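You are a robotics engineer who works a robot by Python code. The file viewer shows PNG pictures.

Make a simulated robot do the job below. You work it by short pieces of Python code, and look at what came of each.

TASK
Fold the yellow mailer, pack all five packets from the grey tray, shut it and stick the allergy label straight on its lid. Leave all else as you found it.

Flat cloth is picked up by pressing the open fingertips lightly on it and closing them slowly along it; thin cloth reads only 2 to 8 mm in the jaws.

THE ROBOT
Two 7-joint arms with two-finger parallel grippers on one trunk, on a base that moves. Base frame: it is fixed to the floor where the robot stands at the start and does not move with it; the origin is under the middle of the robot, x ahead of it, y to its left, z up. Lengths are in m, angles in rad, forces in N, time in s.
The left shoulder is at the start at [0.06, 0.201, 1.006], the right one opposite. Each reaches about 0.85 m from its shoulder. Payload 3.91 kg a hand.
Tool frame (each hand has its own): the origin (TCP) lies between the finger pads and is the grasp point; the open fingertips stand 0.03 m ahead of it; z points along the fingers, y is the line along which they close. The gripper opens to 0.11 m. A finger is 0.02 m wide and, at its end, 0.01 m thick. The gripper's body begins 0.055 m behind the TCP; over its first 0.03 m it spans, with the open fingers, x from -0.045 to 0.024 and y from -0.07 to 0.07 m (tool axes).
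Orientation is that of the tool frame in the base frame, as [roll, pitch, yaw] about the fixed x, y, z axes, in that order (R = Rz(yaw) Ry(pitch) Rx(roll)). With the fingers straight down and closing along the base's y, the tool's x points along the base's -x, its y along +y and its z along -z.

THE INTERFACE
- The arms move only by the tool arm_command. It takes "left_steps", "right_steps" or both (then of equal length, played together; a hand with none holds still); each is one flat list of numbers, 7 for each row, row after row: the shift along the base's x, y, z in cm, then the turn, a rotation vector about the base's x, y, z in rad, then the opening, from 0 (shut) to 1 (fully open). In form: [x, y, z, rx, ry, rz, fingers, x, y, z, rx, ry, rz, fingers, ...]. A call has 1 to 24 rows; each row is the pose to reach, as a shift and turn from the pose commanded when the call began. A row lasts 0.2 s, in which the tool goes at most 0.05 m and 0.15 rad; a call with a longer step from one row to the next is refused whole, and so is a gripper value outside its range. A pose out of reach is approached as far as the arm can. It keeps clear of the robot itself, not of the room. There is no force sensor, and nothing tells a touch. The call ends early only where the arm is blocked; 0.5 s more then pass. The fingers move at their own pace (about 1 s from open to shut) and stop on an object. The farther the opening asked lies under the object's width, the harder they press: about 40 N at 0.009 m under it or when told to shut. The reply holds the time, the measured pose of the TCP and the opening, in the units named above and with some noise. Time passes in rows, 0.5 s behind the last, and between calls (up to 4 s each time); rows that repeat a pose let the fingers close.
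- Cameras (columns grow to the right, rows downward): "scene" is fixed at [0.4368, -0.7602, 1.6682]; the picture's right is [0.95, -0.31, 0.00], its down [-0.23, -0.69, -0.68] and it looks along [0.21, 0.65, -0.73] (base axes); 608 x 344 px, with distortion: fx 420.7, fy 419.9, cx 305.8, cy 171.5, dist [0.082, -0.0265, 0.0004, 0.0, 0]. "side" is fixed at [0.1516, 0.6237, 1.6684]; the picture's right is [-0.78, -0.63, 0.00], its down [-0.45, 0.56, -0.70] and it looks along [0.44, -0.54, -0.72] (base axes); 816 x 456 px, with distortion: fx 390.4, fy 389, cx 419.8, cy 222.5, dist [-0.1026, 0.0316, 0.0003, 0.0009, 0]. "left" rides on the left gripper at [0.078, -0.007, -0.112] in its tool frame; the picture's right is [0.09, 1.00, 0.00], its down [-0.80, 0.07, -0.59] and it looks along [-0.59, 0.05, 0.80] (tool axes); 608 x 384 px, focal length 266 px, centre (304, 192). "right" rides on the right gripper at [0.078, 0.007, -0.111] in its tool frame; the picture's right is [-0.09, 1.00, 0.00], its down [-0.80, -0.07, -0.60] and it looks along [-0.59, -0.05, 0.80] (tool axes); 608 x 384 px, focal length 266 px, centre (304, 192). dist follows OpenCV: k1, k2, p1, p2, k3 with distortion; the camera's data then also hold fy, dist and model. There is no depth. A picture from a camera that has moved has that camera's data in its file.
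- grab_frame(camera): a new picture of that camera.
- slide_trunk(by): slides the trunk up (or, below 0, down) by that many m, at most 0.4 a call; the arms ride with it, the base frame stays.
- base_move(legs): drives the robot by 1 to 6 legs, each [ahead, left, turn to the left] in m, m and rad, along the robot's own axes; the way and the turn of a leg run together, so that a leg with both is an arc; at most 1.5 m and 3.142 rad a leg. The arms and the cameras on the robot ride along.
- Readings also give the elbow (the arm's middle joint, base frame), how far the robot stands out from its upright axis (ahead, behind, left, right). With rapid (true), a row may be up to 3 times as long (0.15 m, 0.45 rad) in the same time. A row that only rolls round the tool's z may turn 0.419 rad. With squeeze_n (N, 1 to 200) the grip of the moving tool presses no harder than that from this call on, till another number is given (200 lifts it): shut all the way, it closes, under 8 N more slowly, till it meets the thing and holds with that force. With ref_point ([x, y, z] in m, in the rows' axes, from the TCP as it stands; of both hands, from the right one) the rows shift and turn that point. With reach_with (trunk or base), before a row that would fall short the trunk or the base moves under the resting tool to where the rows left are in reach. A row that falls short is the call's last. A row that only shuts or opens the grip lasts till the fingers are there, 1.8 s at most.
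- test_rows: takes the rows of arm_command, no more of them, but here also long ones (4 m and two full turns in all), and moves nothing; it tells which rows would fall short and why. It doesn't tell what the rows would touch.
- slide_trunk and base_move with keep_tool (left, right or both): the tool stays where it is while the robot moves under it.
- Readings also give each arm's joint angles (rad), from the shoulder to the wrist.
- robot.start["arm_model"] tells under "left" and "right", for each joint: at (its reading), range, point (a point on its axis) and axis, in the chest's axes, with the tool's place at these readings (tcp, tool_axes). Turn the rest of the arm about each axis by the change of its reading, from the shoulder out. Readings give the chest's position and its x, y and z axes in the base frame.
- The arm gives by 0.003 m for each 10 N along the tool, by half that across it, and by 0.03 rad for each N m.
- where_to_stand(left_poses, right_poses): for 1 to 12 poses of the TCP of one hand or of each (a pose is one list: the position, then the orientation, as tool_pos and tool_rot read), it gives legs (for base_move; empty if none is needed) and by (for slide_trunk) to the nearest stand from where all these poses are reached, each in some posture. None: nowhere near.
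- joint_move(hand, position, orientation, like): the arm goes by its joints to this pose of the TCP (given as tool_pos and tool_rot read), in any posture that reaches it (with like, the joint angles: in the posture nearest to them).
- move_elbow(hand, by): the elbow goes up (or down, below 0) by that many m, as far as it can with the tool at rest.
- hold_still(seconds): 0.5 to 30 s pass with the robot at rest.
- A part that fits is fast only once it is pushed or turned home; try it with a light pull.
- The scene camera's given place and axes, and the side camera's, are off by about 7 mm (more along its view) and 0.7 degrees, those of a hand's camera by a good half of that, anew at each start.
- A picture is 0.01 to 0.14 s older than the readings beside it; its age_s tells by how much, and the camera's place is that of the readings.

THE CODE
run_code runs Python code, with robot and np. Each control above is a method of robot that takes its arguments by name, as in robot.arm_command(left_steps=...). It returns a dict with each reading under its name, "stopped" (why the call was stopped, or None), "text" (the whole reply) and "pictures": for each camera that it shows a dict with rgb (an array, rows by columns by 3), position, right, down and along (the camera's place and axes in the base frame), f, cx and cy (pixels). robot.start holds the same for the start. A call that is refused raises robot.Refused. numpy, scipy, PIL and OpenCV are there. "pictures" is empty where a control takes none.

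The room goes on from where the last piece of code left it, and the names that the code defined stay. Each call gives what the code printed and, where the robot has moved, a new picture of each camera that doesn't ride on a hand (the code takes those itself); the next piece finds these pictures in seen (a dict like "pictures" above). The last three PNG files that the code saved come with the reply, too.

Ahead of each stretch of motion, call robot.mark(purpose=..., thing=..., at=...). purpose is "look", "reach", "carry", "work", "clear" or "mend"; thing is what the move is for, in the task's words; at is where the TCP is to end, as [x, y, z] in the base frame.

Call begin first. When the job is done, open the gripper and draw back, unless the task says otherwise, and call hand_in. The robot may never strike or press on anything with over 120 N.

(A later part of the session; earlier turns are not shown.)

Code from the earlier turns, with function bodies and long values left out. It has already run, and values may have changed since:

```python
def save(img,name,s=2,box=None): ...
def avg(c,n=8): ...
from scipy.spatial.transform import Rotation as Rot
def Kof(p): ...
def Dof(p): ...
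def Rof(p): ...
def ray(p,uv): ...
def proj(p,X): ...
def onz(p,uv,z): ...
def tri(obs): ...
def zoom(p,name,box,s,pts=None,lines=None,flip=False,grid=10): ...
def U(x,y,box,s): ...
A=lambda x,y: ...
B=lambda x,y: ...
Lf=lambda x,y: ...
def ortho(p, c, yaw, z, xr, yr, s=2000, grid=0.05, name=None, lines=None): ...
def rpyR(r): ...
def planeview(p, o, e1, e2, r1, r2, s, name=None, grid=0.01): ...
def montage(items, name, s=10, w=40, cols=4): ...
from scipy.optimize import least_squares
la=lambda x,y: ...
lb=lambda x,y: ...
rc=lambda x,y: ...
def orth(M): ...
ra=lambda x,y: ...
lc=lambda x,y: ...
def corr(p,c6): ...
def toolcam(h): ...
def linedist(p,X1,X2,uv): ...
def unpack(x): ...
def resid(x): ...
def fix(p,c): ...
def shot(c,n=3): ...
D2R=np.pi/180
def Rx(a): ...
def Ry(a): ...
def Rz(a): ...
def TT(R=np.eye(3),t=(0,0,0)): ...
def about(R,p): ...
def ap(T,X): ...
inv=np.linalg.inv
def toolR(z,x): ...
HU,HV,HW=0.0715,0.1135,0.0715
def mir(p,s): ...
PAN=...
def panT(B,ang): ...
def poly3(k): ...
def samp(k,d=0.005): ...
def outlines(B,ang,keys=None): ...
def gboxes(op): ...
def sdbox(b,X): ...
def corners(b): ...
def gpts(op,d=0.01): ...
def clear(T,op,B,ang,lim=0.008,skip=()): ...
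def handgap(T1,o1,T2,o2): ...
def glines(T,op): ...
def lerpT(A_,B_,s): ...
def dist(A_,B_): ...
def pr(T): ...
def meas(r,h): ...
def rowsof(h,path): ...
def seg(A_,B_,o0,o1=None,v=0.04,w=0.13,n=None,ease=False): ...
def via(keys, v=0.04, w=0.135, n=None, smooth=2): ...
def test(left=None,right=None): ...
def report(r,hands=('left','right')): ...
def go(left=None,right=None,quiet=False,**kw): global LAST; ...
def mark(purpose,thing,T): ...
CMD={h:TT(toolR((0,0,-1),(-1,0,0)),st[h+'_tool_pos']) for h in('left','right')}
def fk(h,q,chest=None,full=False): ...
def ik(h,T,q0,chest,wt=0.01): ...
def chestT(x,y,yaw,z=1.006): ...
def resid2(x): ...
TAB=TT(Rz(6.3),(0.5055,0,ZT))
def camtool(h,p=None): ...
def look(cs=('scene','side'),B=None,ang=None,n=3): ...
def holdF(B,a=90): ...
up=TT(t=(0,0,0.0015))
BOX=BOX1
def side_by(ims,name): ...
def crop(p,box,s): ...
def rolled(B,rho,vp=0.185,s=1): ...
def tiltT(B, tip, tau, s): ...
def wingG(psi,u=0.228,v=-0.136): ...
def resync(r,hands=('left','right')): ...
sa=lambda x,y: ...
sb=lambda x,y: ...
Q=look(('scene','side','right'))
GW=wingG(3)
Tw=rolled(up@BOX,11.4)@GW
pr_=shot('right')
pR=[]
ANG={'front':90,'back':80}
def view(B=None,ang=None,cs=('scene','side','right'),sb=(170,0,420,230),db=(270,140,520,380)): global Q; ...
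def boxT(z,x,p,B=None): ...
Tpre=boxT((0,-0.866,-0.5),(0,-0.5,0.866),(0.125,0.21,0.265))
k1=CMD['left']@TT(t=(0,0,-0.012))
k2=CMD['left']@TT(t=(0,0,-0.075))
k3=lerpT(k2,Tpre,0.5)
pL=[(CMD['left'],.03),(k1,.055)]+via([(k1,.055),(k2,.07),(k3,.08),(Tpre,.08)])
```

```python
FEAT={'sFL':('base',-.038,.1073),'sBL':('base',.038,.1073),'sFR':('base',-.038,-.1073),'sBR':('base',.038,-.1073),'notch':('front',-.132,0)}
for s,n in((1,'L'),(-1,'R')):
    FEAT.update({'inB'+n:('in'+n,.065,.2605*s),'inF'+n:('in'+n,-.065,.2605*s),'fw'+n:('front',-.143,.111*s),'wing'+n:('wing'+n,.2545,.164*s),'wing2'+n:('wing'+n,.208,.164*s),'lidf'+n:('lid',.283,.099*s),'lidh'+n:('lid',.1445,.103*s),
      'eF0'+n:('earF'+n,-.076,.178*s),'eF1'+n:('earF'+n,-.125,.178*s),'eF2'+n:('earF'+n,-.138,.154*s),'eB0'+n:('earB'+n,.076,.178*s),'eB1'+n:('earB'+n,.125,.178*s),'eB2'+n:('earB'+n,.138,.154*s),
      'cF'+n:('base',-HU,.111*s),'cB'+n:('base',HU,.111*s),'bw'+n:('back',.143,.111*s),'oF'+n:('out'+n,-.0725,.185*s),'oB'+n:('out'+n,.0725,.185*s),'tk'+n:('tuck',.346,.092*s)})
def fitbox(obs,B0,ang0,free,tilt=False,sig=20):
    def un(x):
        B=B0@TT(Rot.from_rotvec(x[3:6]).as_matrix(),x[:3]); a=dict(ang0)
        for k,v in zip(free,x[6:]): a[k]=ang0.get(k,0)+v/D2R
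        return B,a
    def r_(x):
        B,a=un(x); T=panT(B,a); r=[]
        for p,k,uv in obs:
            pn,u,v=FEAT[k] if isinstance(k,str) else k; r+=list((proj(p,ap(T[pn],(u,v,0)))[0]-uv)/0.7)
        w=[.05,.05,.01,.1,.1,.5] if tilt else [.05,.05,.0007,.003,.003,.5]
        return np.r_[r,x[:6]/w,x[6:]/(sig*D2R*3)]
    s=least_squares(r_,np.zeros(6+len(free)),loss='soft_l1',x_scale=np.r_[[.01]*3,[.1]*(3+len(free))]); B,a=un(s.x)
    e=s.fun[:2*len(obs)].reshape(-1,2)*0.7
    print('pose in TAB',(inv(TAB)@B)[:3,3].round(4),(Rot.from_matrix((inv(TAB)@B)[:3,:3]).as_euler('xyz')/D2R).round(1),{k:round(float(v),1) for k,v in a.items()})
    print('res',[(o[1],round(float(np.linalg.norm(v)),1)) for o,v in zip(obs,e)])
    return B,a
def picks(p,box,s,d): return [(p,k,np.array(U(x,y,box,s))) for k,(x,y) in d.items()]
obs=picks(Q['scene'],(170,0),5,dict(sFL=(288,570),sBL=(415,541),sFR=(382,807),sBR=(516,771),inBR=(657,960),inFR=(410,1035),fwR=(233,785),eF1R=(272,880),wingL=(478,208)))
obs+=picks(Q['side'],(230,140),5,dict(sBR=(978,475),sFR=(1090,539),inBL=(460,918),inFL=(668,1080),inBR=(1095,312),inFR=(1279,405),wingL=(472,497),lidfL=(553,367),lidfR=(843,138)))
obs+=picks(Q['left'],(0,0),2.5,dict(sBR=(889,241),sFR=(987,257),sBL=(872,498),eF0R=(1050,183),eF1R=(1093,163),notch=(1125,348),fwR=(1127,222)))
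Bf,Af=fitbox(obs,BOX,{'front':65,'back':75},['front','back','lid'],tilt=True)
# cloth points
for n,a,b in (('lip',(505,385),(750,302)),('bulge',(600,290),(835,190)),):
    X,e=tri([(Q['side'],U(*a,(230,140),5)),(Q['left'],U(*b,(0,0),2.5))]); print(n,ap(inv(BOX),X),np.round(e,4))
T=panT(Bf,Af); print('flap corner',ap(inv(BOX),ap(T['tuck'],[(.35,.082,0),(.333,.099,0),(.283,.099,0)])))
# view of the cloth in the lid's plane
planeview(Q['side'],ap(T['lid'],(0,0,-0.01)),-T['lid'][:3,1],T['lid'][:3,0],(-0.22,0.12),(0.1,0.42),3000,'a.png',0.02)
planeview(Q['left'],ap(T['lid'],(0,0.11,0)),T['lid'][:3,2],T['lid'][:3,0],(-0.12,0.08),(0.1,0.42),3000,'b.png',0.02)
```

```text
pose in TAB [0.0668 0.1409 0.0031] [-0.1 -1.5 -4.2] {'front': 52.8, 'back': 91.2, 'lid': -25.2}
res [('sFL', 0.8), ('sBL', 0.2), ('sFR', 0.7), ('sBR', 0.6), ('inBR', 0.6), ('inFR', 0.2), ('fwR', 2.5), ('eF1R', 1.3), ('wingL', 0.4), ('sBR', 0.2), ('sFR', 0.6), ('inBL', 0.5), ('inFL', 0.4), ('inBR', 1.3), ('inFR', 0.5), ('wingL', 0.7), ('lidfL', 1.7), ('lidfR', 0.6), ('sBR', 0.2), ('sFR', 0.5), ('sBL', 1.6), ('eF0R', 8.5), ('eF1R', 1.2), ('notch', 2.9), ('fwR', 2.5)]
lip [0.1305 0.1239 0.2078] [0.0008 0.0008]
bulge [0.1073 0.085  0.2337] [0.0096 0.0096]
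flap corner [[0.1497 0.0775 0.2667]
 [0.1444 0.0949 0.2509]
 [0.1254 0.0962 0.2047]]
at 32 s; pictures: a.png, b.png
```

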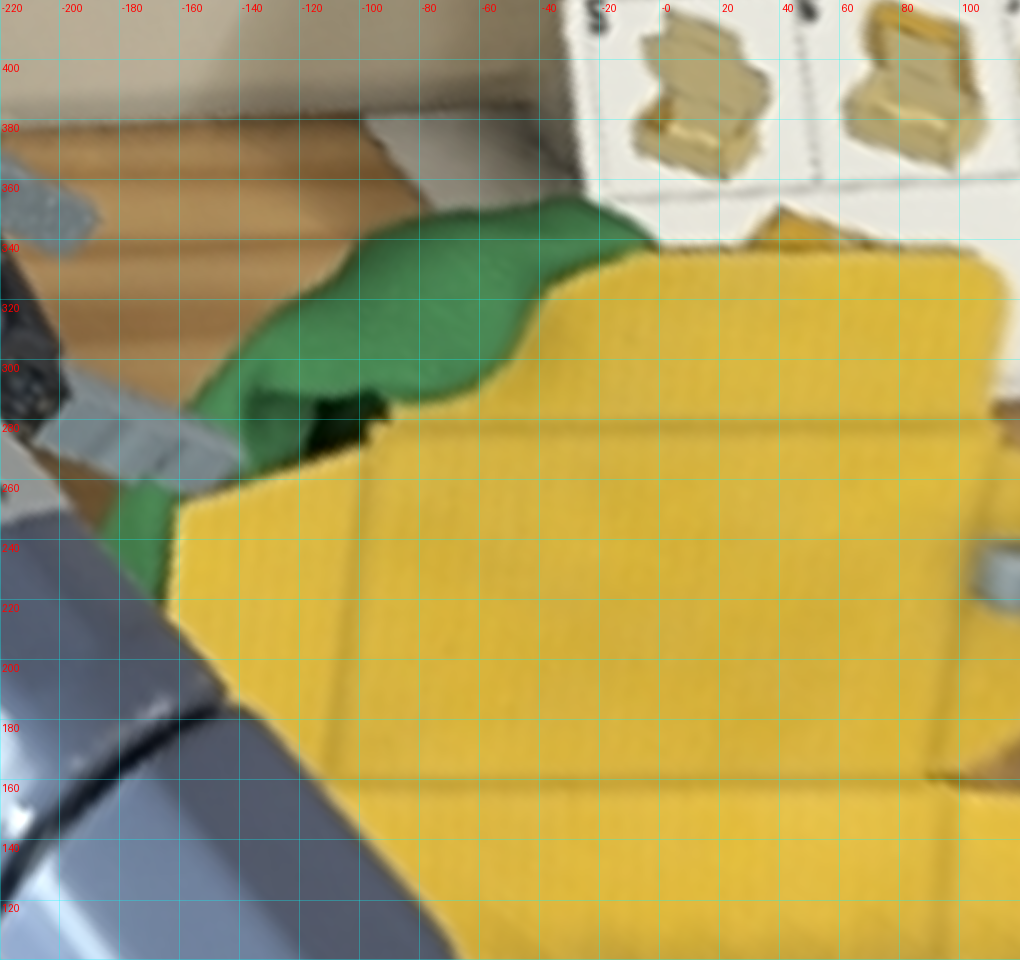

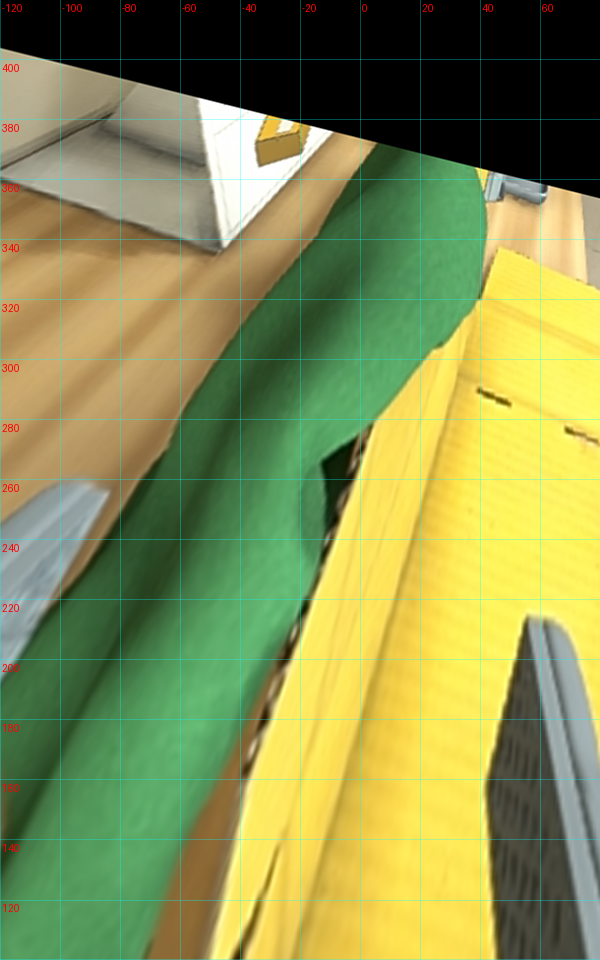

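```python
obs=[o for o in obs if o[1] not in('eF0R',)]
obs+=picks(Q['side'],(230,140),5,dict(lidhR=(893,345),lidhL=(627,580),wingR=(922,121),tkR=(815,37),eB1R=(985,305)))
obs+=picks(Q['scene'],(170,0),5,dict(lidhL=(492,425),lidfR=(645,418),tkR=(657,290),wingR=(690,545)))
Bf,Af=fitbox(obs,BOX,{'front':65,'back':75},['front','back','lid','tuck'],tilt=True)
L=outlines(Bf,Af)
zoom(Q['scene'],'a.png',(170,0,420,230),5,lines=L); zoom(Q['side'],'b.png',(230,140,500,380),5,lines=L); zoom(Q['left'],'c.png',(200,0,520,260),5,lines=L)
T=panT(Bf,Af); print('flap corner',ap(inv(BOX),ap(T['tuck'],[(.35,.082,0),(.333,.099,0),(.283,.099,0)])))
```

```text
pose in TAB [0.0668 0.1413 0.0022] [-0.1 -1.2 -4. ] {'front': 52.1, 'back': 70.7, 'lid': 7.6, 'tuck': 2.3}
res [('sFL', 0.8), ('sBL', 0.3), ('sFR', 0.8), ('sBR', 0.7), ('inBR', 0.7), ('inFR', 0.0), ('fwR', 2.4), ('eF1R', 1.4), ('wingL', 1.2), ('sBR', 0.4), ('sFR', 0.6), ('inBL', 0.2), ('inFL', 0.7), ('inBR', 1.1), ('inFR', 0.5), ('wingL', 1.1), ('lidfL', 2.3), ('lidfR', 0.7), ('sBR', 0.7), ('sFR', 0.9), ('sBL', 2.1), ('eF1R', 0.8), ('notch', 3.3), ('fwR', 2.1), ('lidhR', 0.7), ('lidhL', 1.0), ('wingR', 1.7), ('tkR', 1.3), ('eB1R', 0.6), ('lidhL', 1.3), ('lidfR', 0.2), ('tkR', 0.5), ('wingR', 1.5)]
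flap corner [[0.1308 0.0797 0.2746]
 [0.1296 0.0967 0.2578]
 [0.1226 0.0971 0.2083]]
at 32 s; pictures: a.png, b.png, c.png
```

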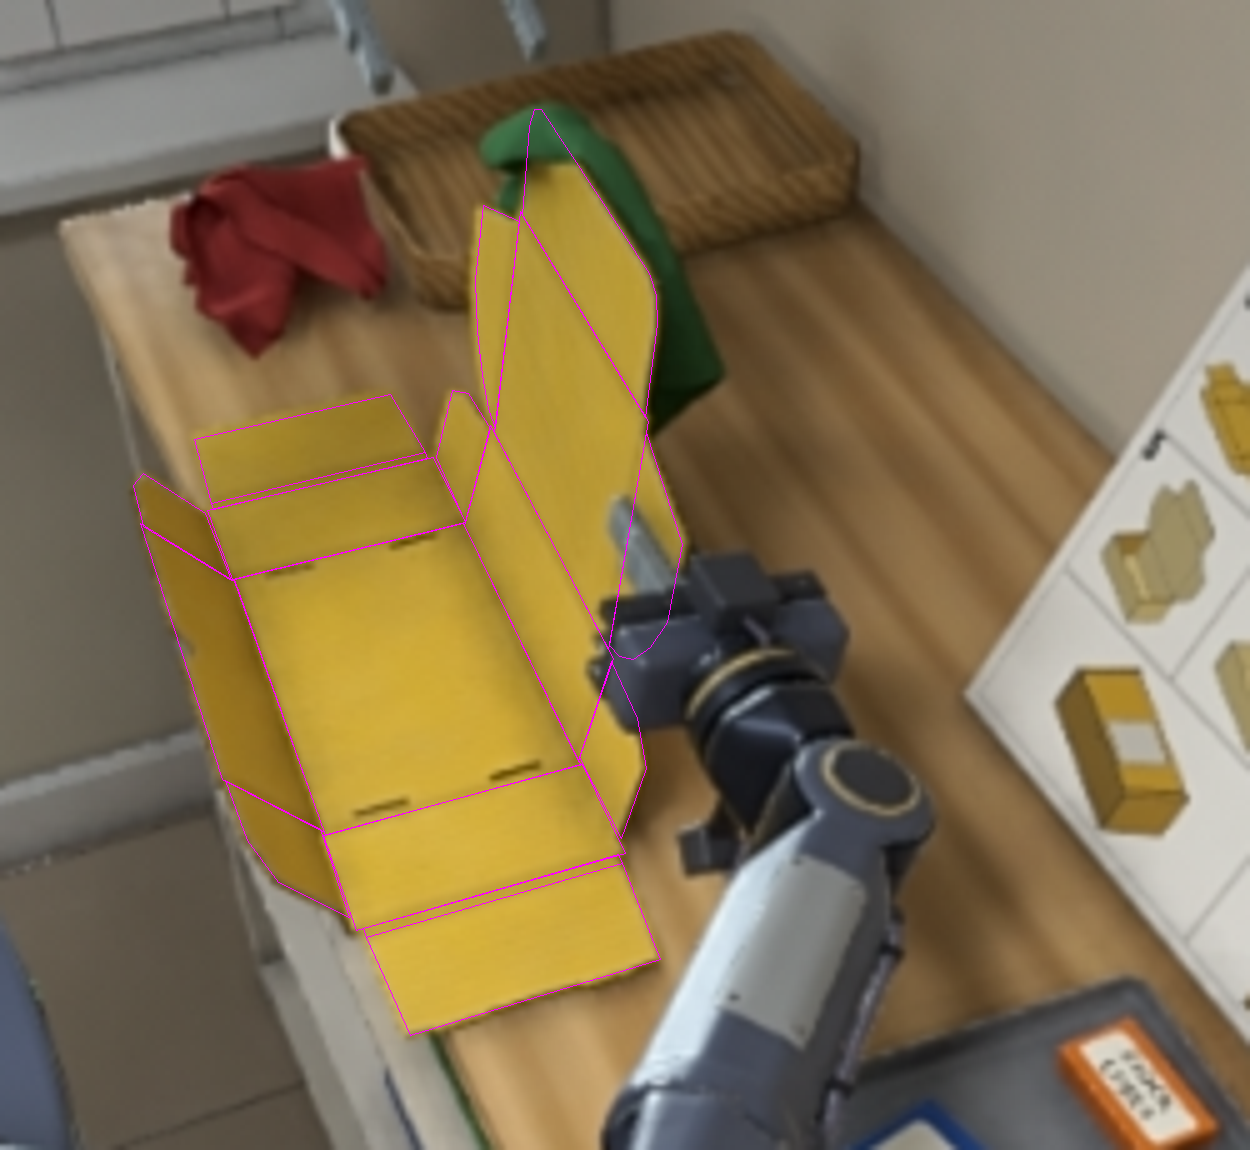

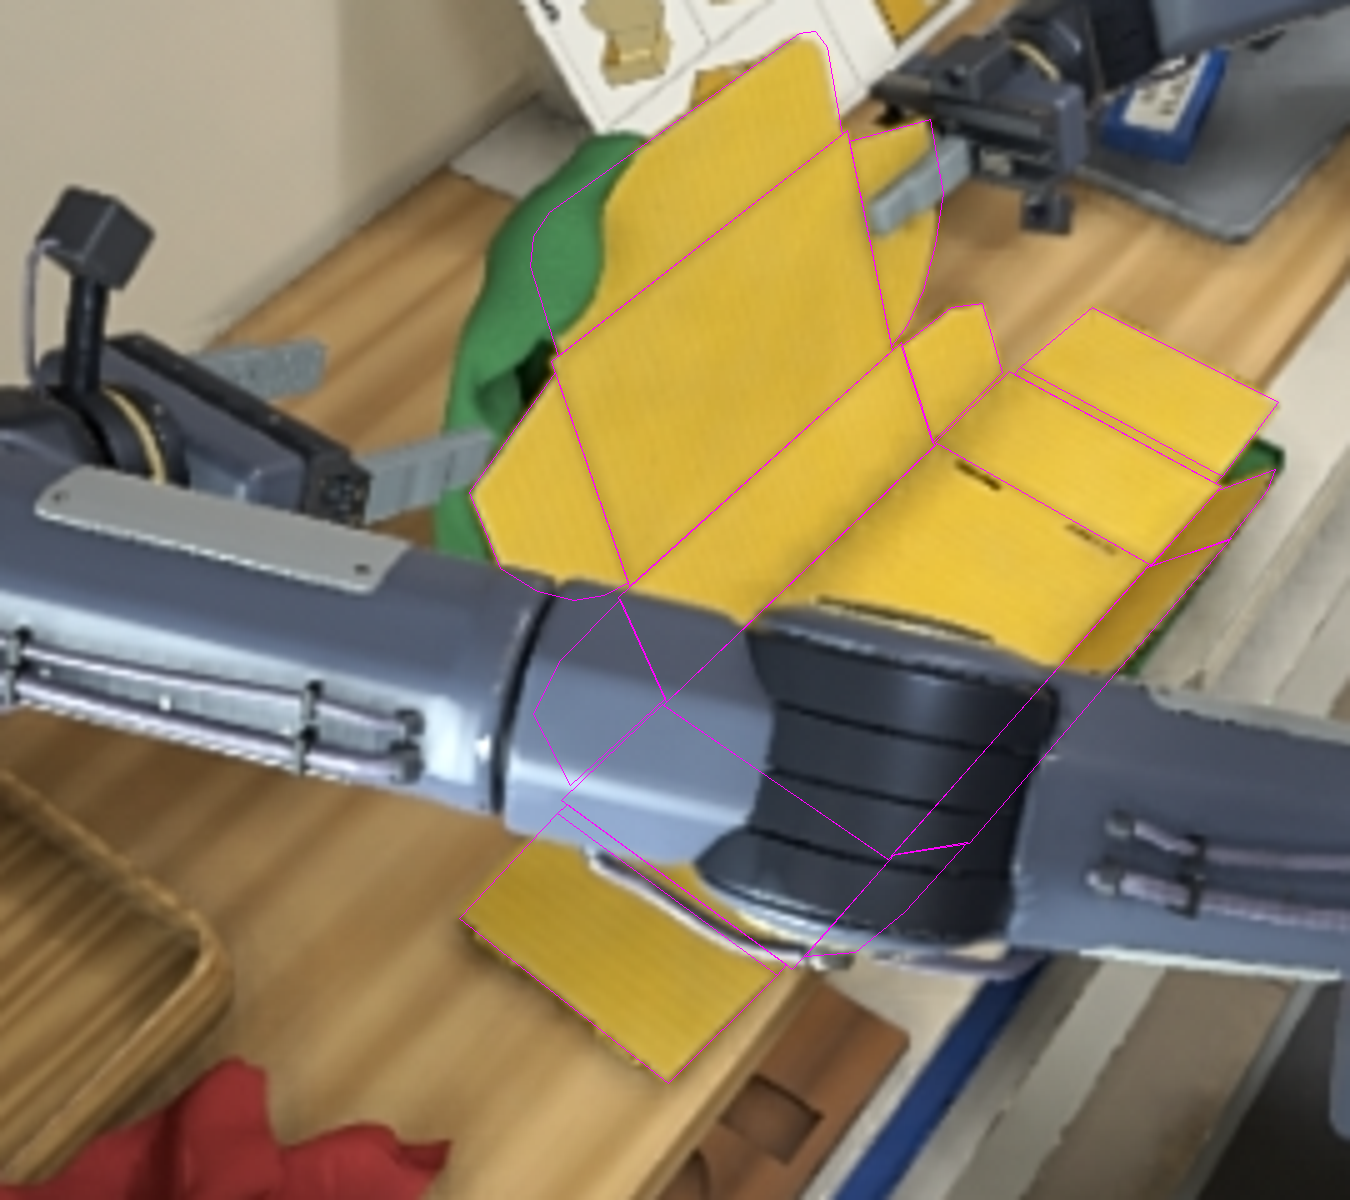

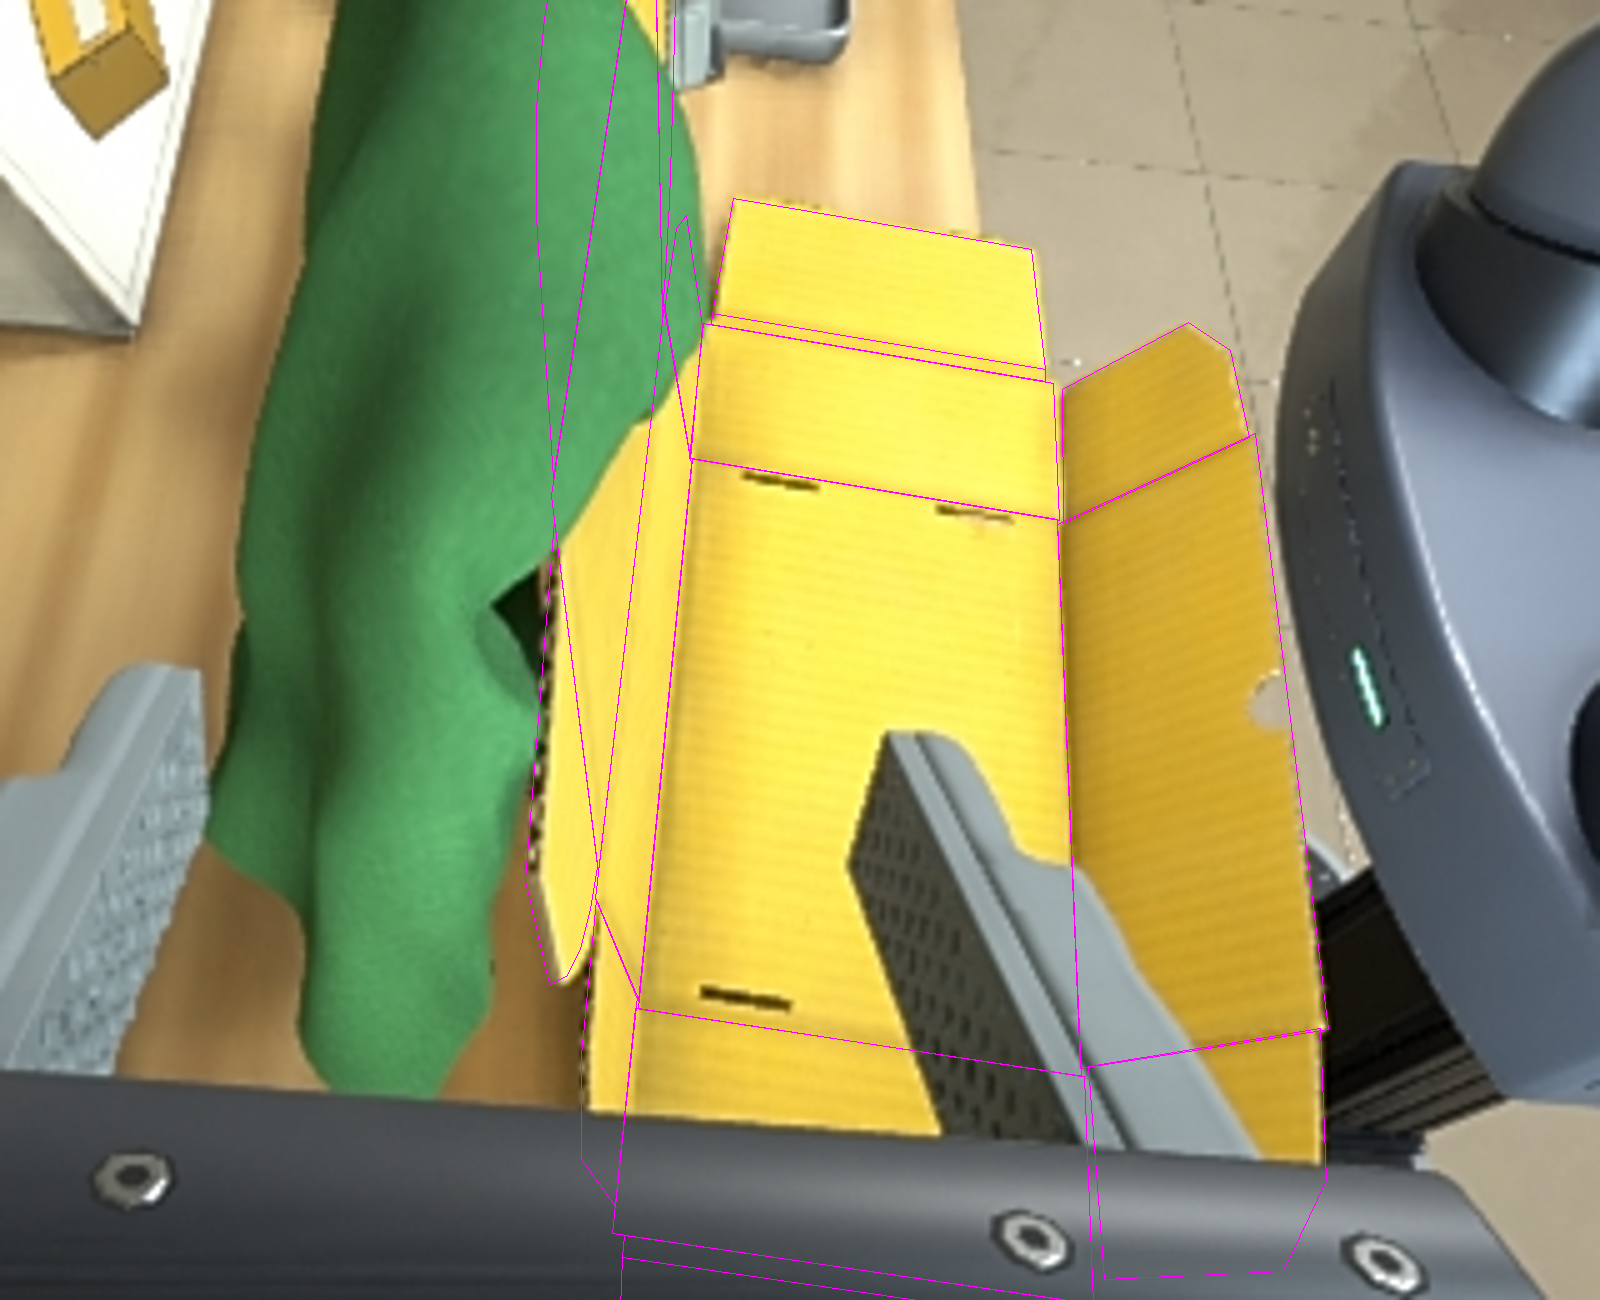

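```python
Tpin=boxT((0,-0.866,-0.5),(0,-0.5,0.866),np.array((0.141,0.104,0.226))-0.03*np.array((0,-0.866,-0.5)))
gl=glines(Tpin,0.004)[:72]
zoom(Q['side'],'b.png',(290,150,390,260),10,lines=gl); zoom(Q['left'],'c.png',(200,0,420,240),5,lines=gl[:24]+gl[36:60]); zoom(Q['scene'],'a.png',(240,0,330,90),10,lines=gl)
for o in (0.08,0.04,0.004): print(clear(Tpin,o,Bf,Af,0.02))
for uv in [(520,205),(487,260),(460,330),(443,420),(438,520)]:
    o,d=ray(Q['side'],U(*uv,(230,140),5)); o=ap(inv(BOX),o); d=BOX[:3,:3].T@d
    print([ (o+d*(uu-o[0])/d[0]).round(3) for uu in (0.135,0.15,0.165)])
```

```text
{}
{'tip+:lid': 12.2, 'tip+:tuck': 5.7, 'tip+:wingL': 16.8}
{'tip+:lid': 13.7, 'tip+:tuck': 3.8, 'tip-:tuck': 16.6, 'tip+:wingL': 18.5}
[array([0.135, 0.091, 0.285]), array([0.15 , 0.078, 0.269]), array([0.165, 0.065, 0.253])]
[array([0.135, 0.115, 0.272]), array([0.15 , 0.102, 0.256]), array([0.165, 0.09 , 0.239])]
[array([0.135, 0.137, 0.249]), array([0.15 , 0.125, 0.232]), array([0.165, 0.113, 0.215])]
[array([0.135, 0.156, 0.213]), array([0.15 , 0.145, 0.194]), array([0.165, 0.134, 0.176])]
[array([0.135, 0.173, 0.163]), array([0.15 , 0.162, 0.144]), array([0.165, 0.151, 0.124])]
at 32 s; pictures: b.png, c.png, a.png
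```

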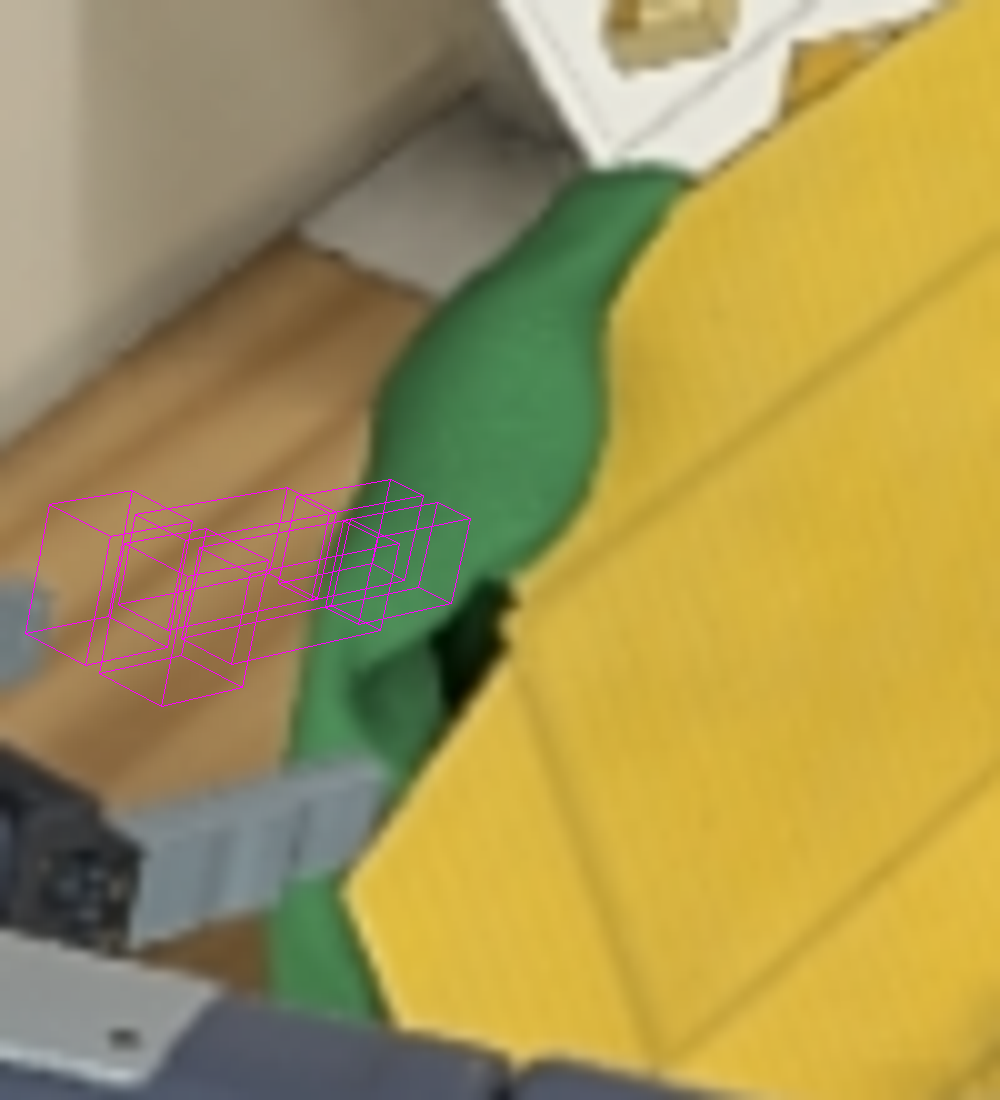

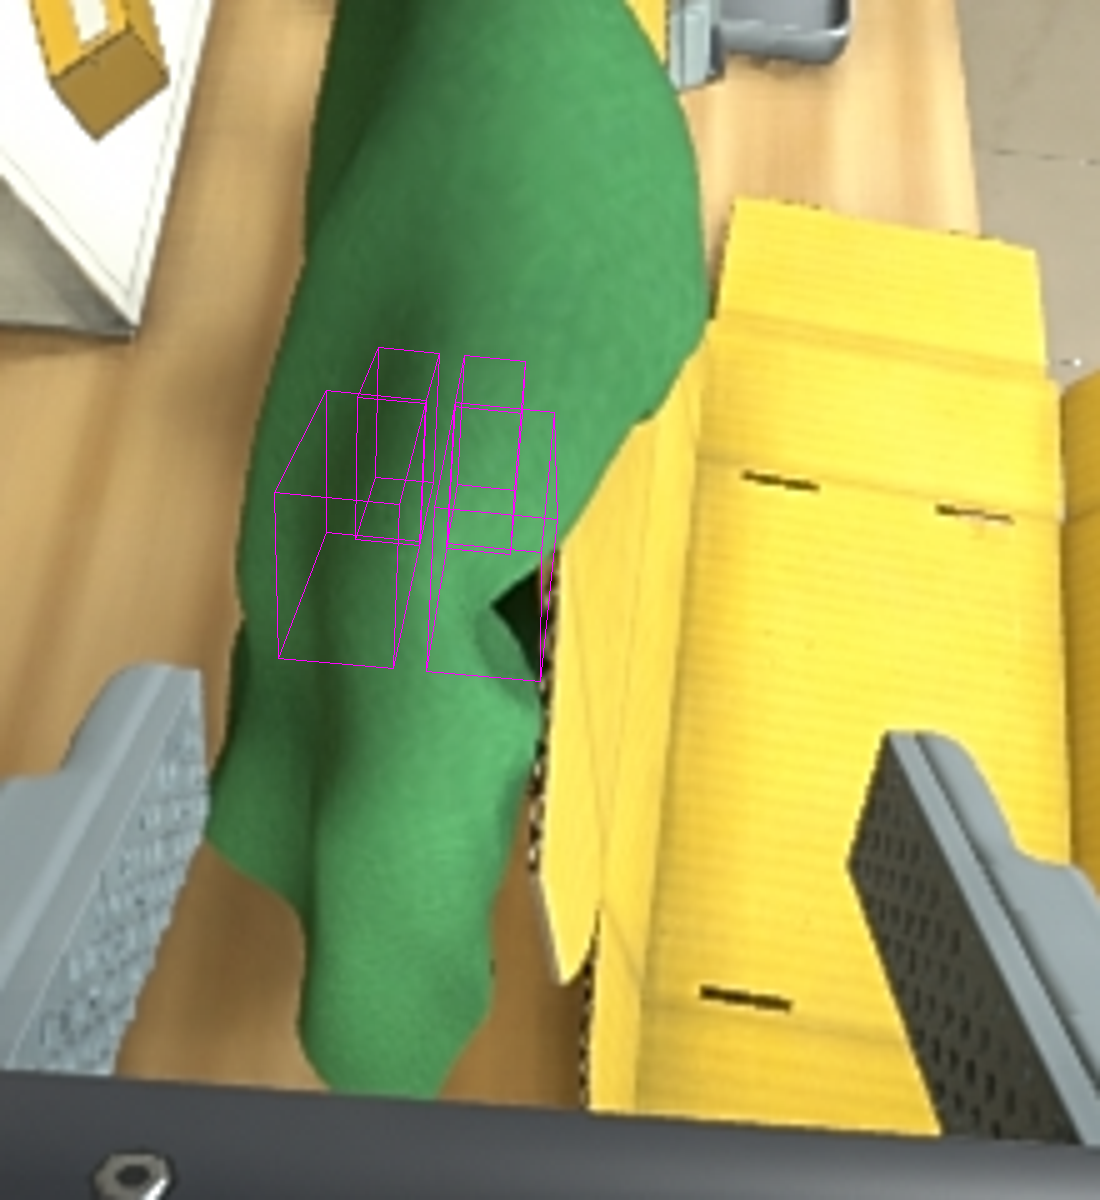

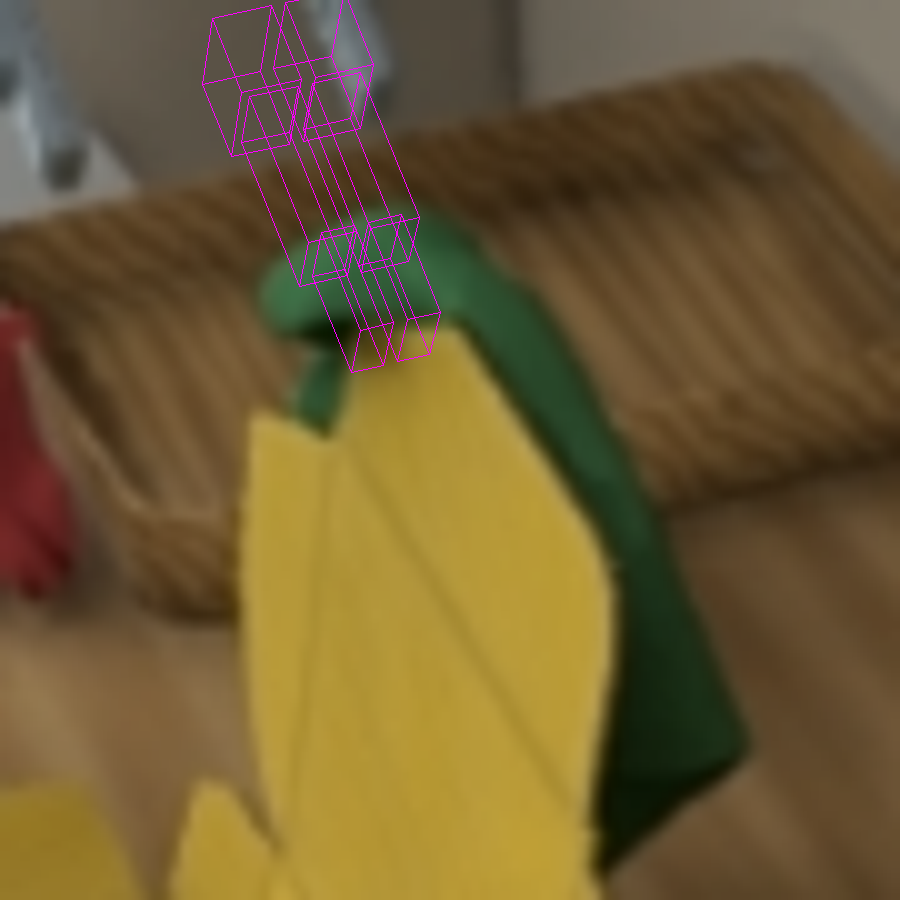

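```python
zt=np.array((0.12,-0.858,-0.5)); Tpin=boxT(zt,(0,-0.5,0.866),np.array((0.141,0.105,0.222))-0.03*zt)
for o in (0.08,0.04,0.004): print(clear(Tpin,o,Bf,Af,0.012))
pL=via([(CMD['left'],.08),(Tpin@TT(t=(0,0,-0.04)),.075),(Tpin,.075)],v=0.025)
print(test(left=pL))
mark('mend','green cloth',Tpin)
r=go(left=pL+[(Tpin,0)],squeeze_n=20)
view(Bf,Af,cs=('scene','side','left'),db=(230,140,500,380))
```

```text
{}
{'tip+:lid': 8.1, 'tip+:tuck': 4.5, 'tip+:wingL': 11.6}
{'tip+:lid': 11.2, 'tip+:tuck': 4.4}
every row is in reach
TEXT: left joints allow a turn about the tool's z of: [5.061, -1.745]
left pos [0.6811 0.287  1.098 ] err mm [-1.4  0.1  0.9] deg [0.59 0.03 0.51] open 0.0029 q [0.58 0.63 0.47 1.   0.42 1.56 1.42]
t 36.9 stopped None chest [0.1573, -0.0483, 1.0062]
at 38 s; pictures: scene, side, a.png, b.png, c.png
```

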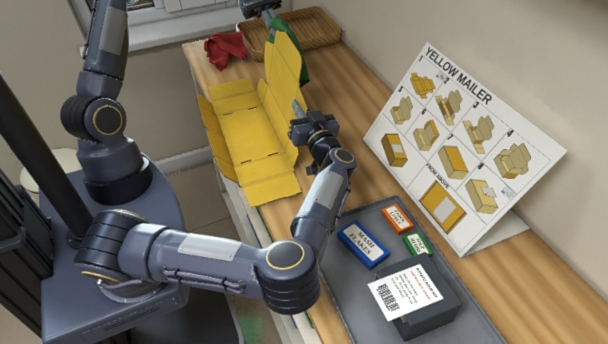

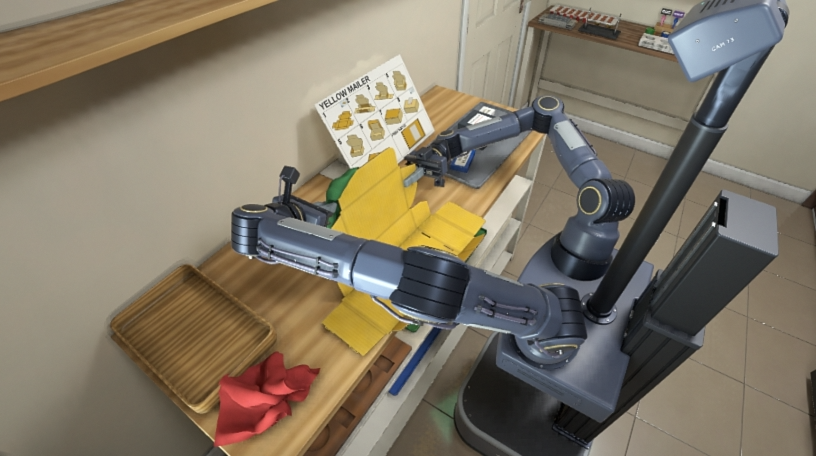

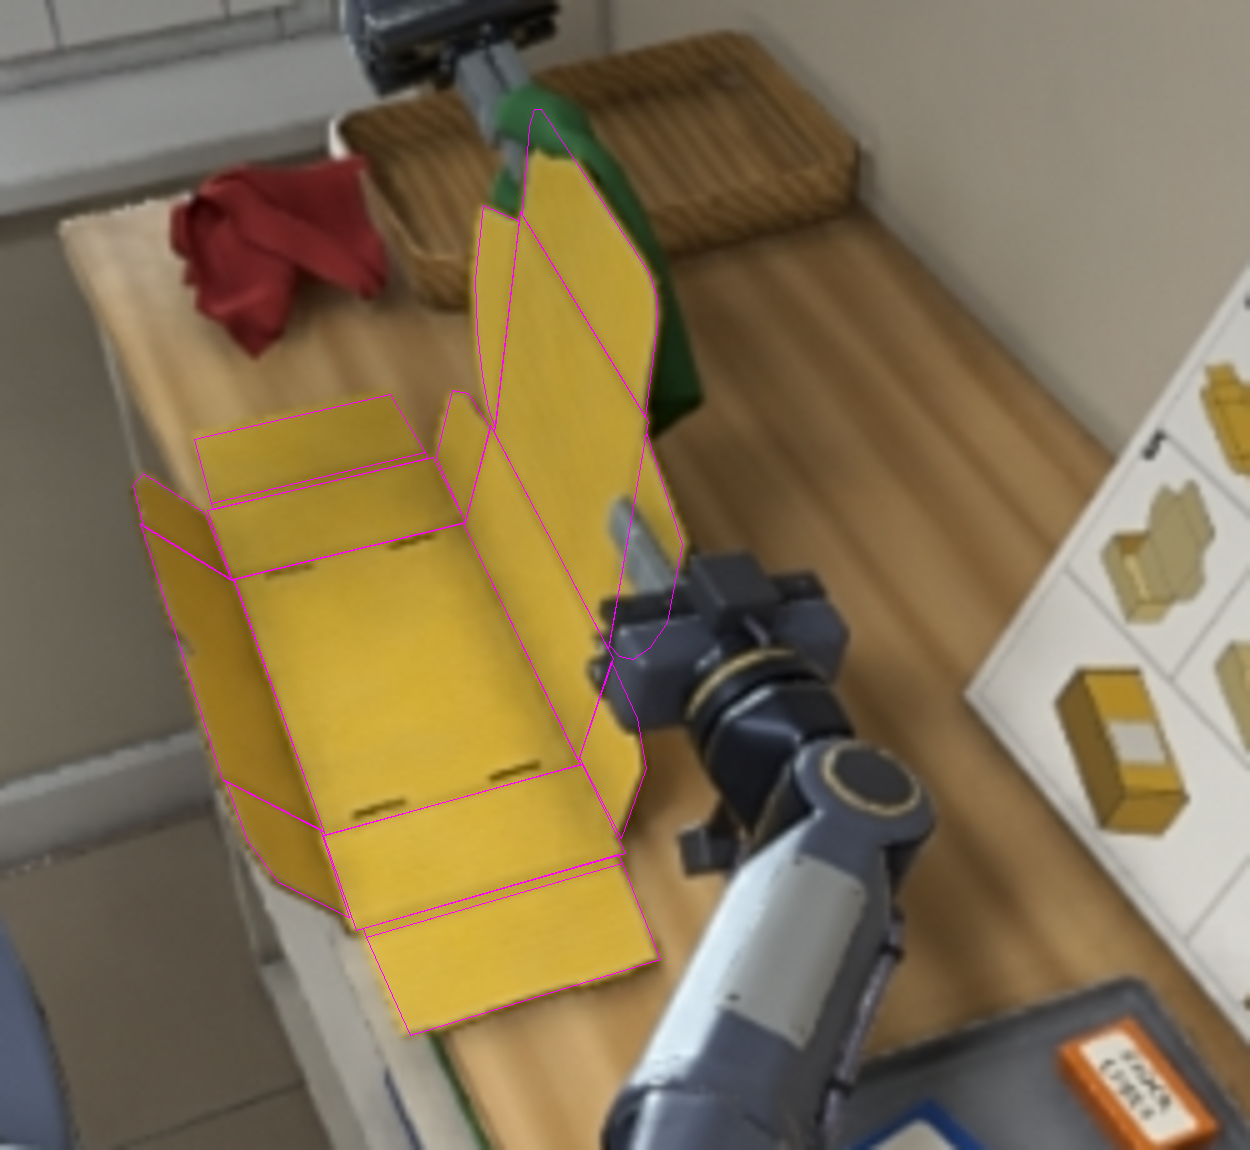

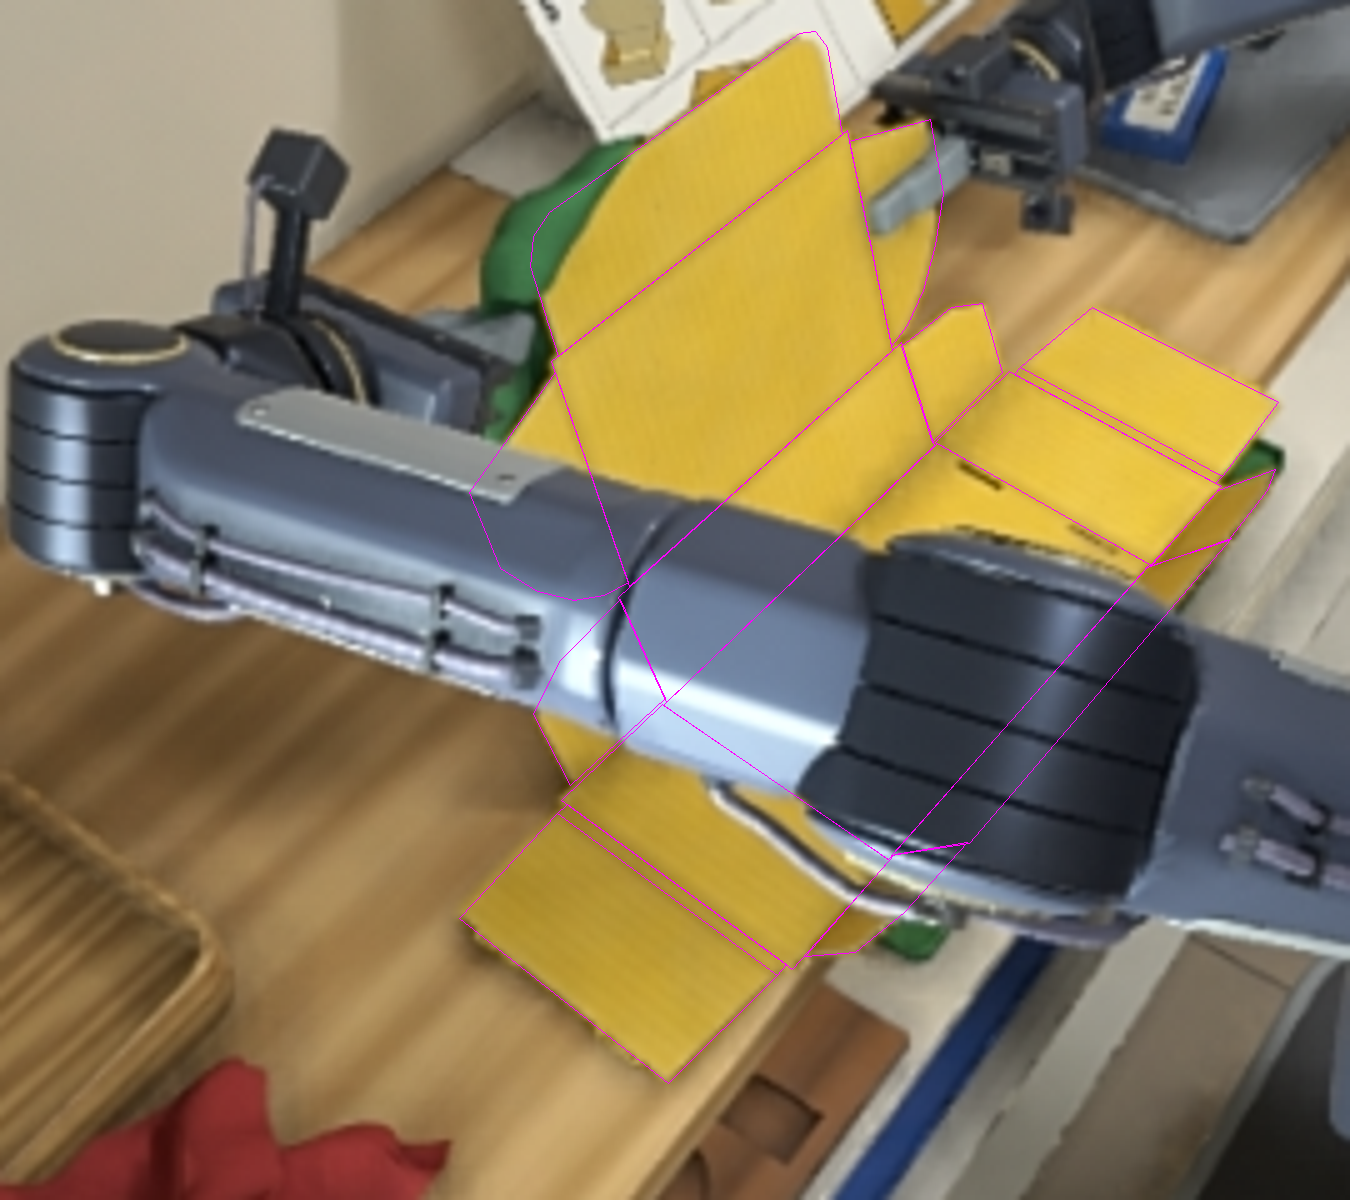

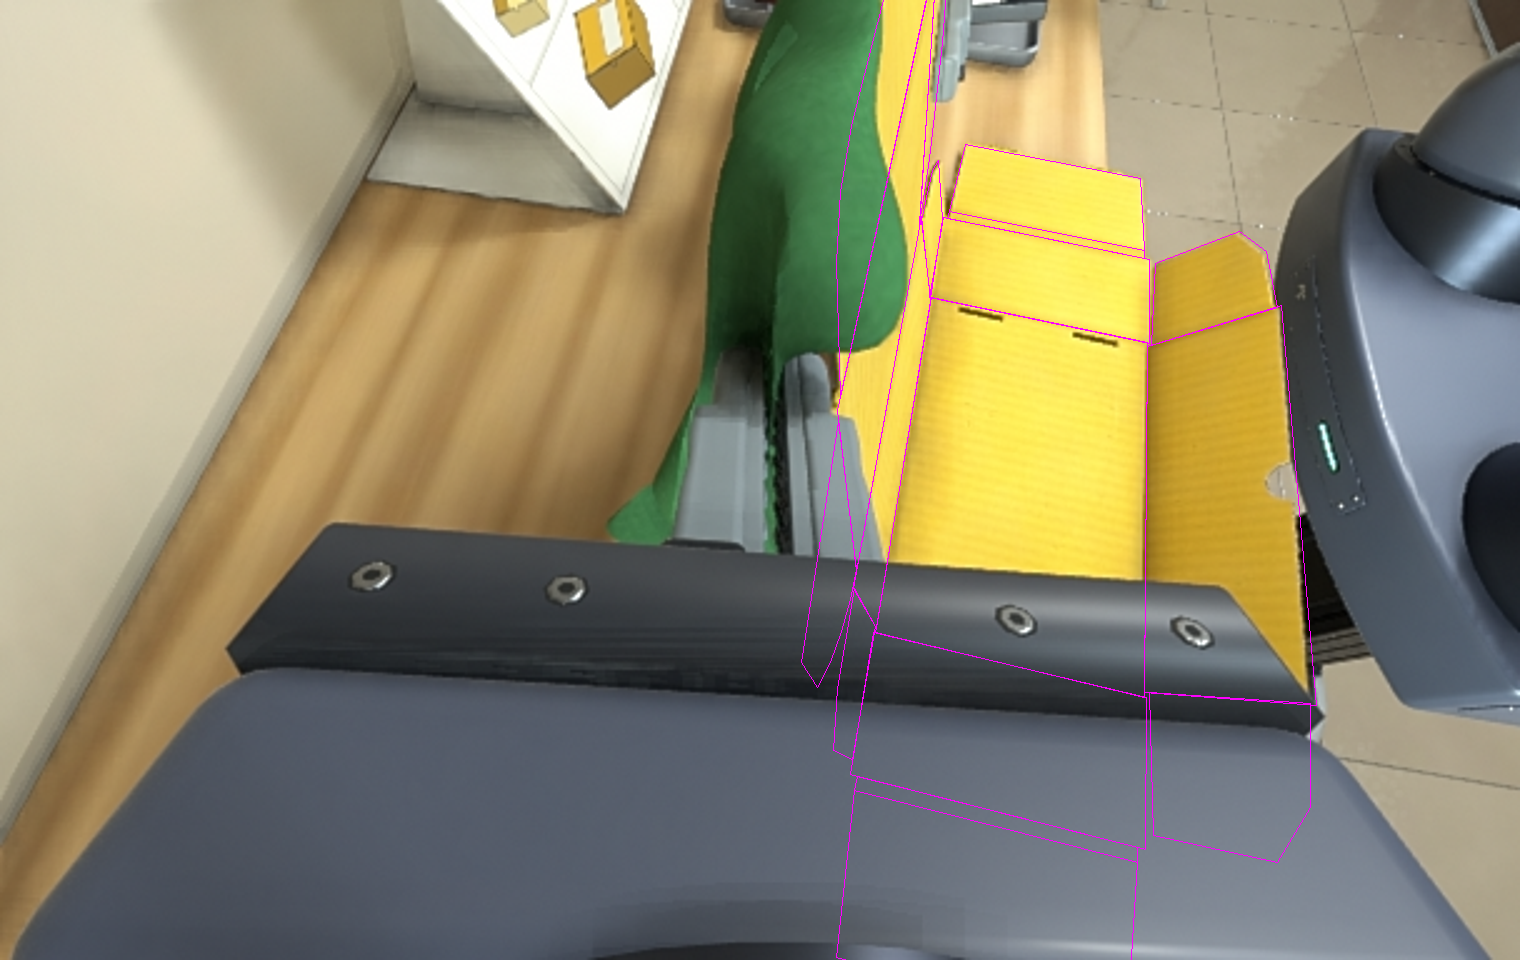

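```python
k1=boxT((0.35,-0.85,-0.38),(0,0,1),(0.148,0.125,0.315))
k2=boxT((0.72,-0.58,-0.38),(0,0,1),(0.215,0.135,0.35))
pL=via([(CMD['left'],0),(k1,0),(k2,0)],v=0.025)
print(len(pL),test(left=pL),[clear(T,.003,Bf,Af,0.004) for T,o in pL])
mark('mend','green cloth',k2)
r=go(left=pL)
view(Bf,Af,cs=('scene','side','left'),db=(200,110,500,380))
```

```text
7 every row is in reach [{}, {}, {}, {}, {}, {}, {}]
TEXT: left joints allow a turn about the tool's z of: [5.585, -1.047]
left pos [0.7599 0.2992 1.212 ] err mm [ 0.7 -0.4  1.9] deg [0.3  0.28 0.37] open 0.0027 q [0.42 0.4  0.35 1.12 0.53 0.89 1.97]
t 40.1 stopped None chest [0.1572, -0.0484, 1.0062]
at 41 s; pictures: scene, side, a.png, b.png, c.png
```

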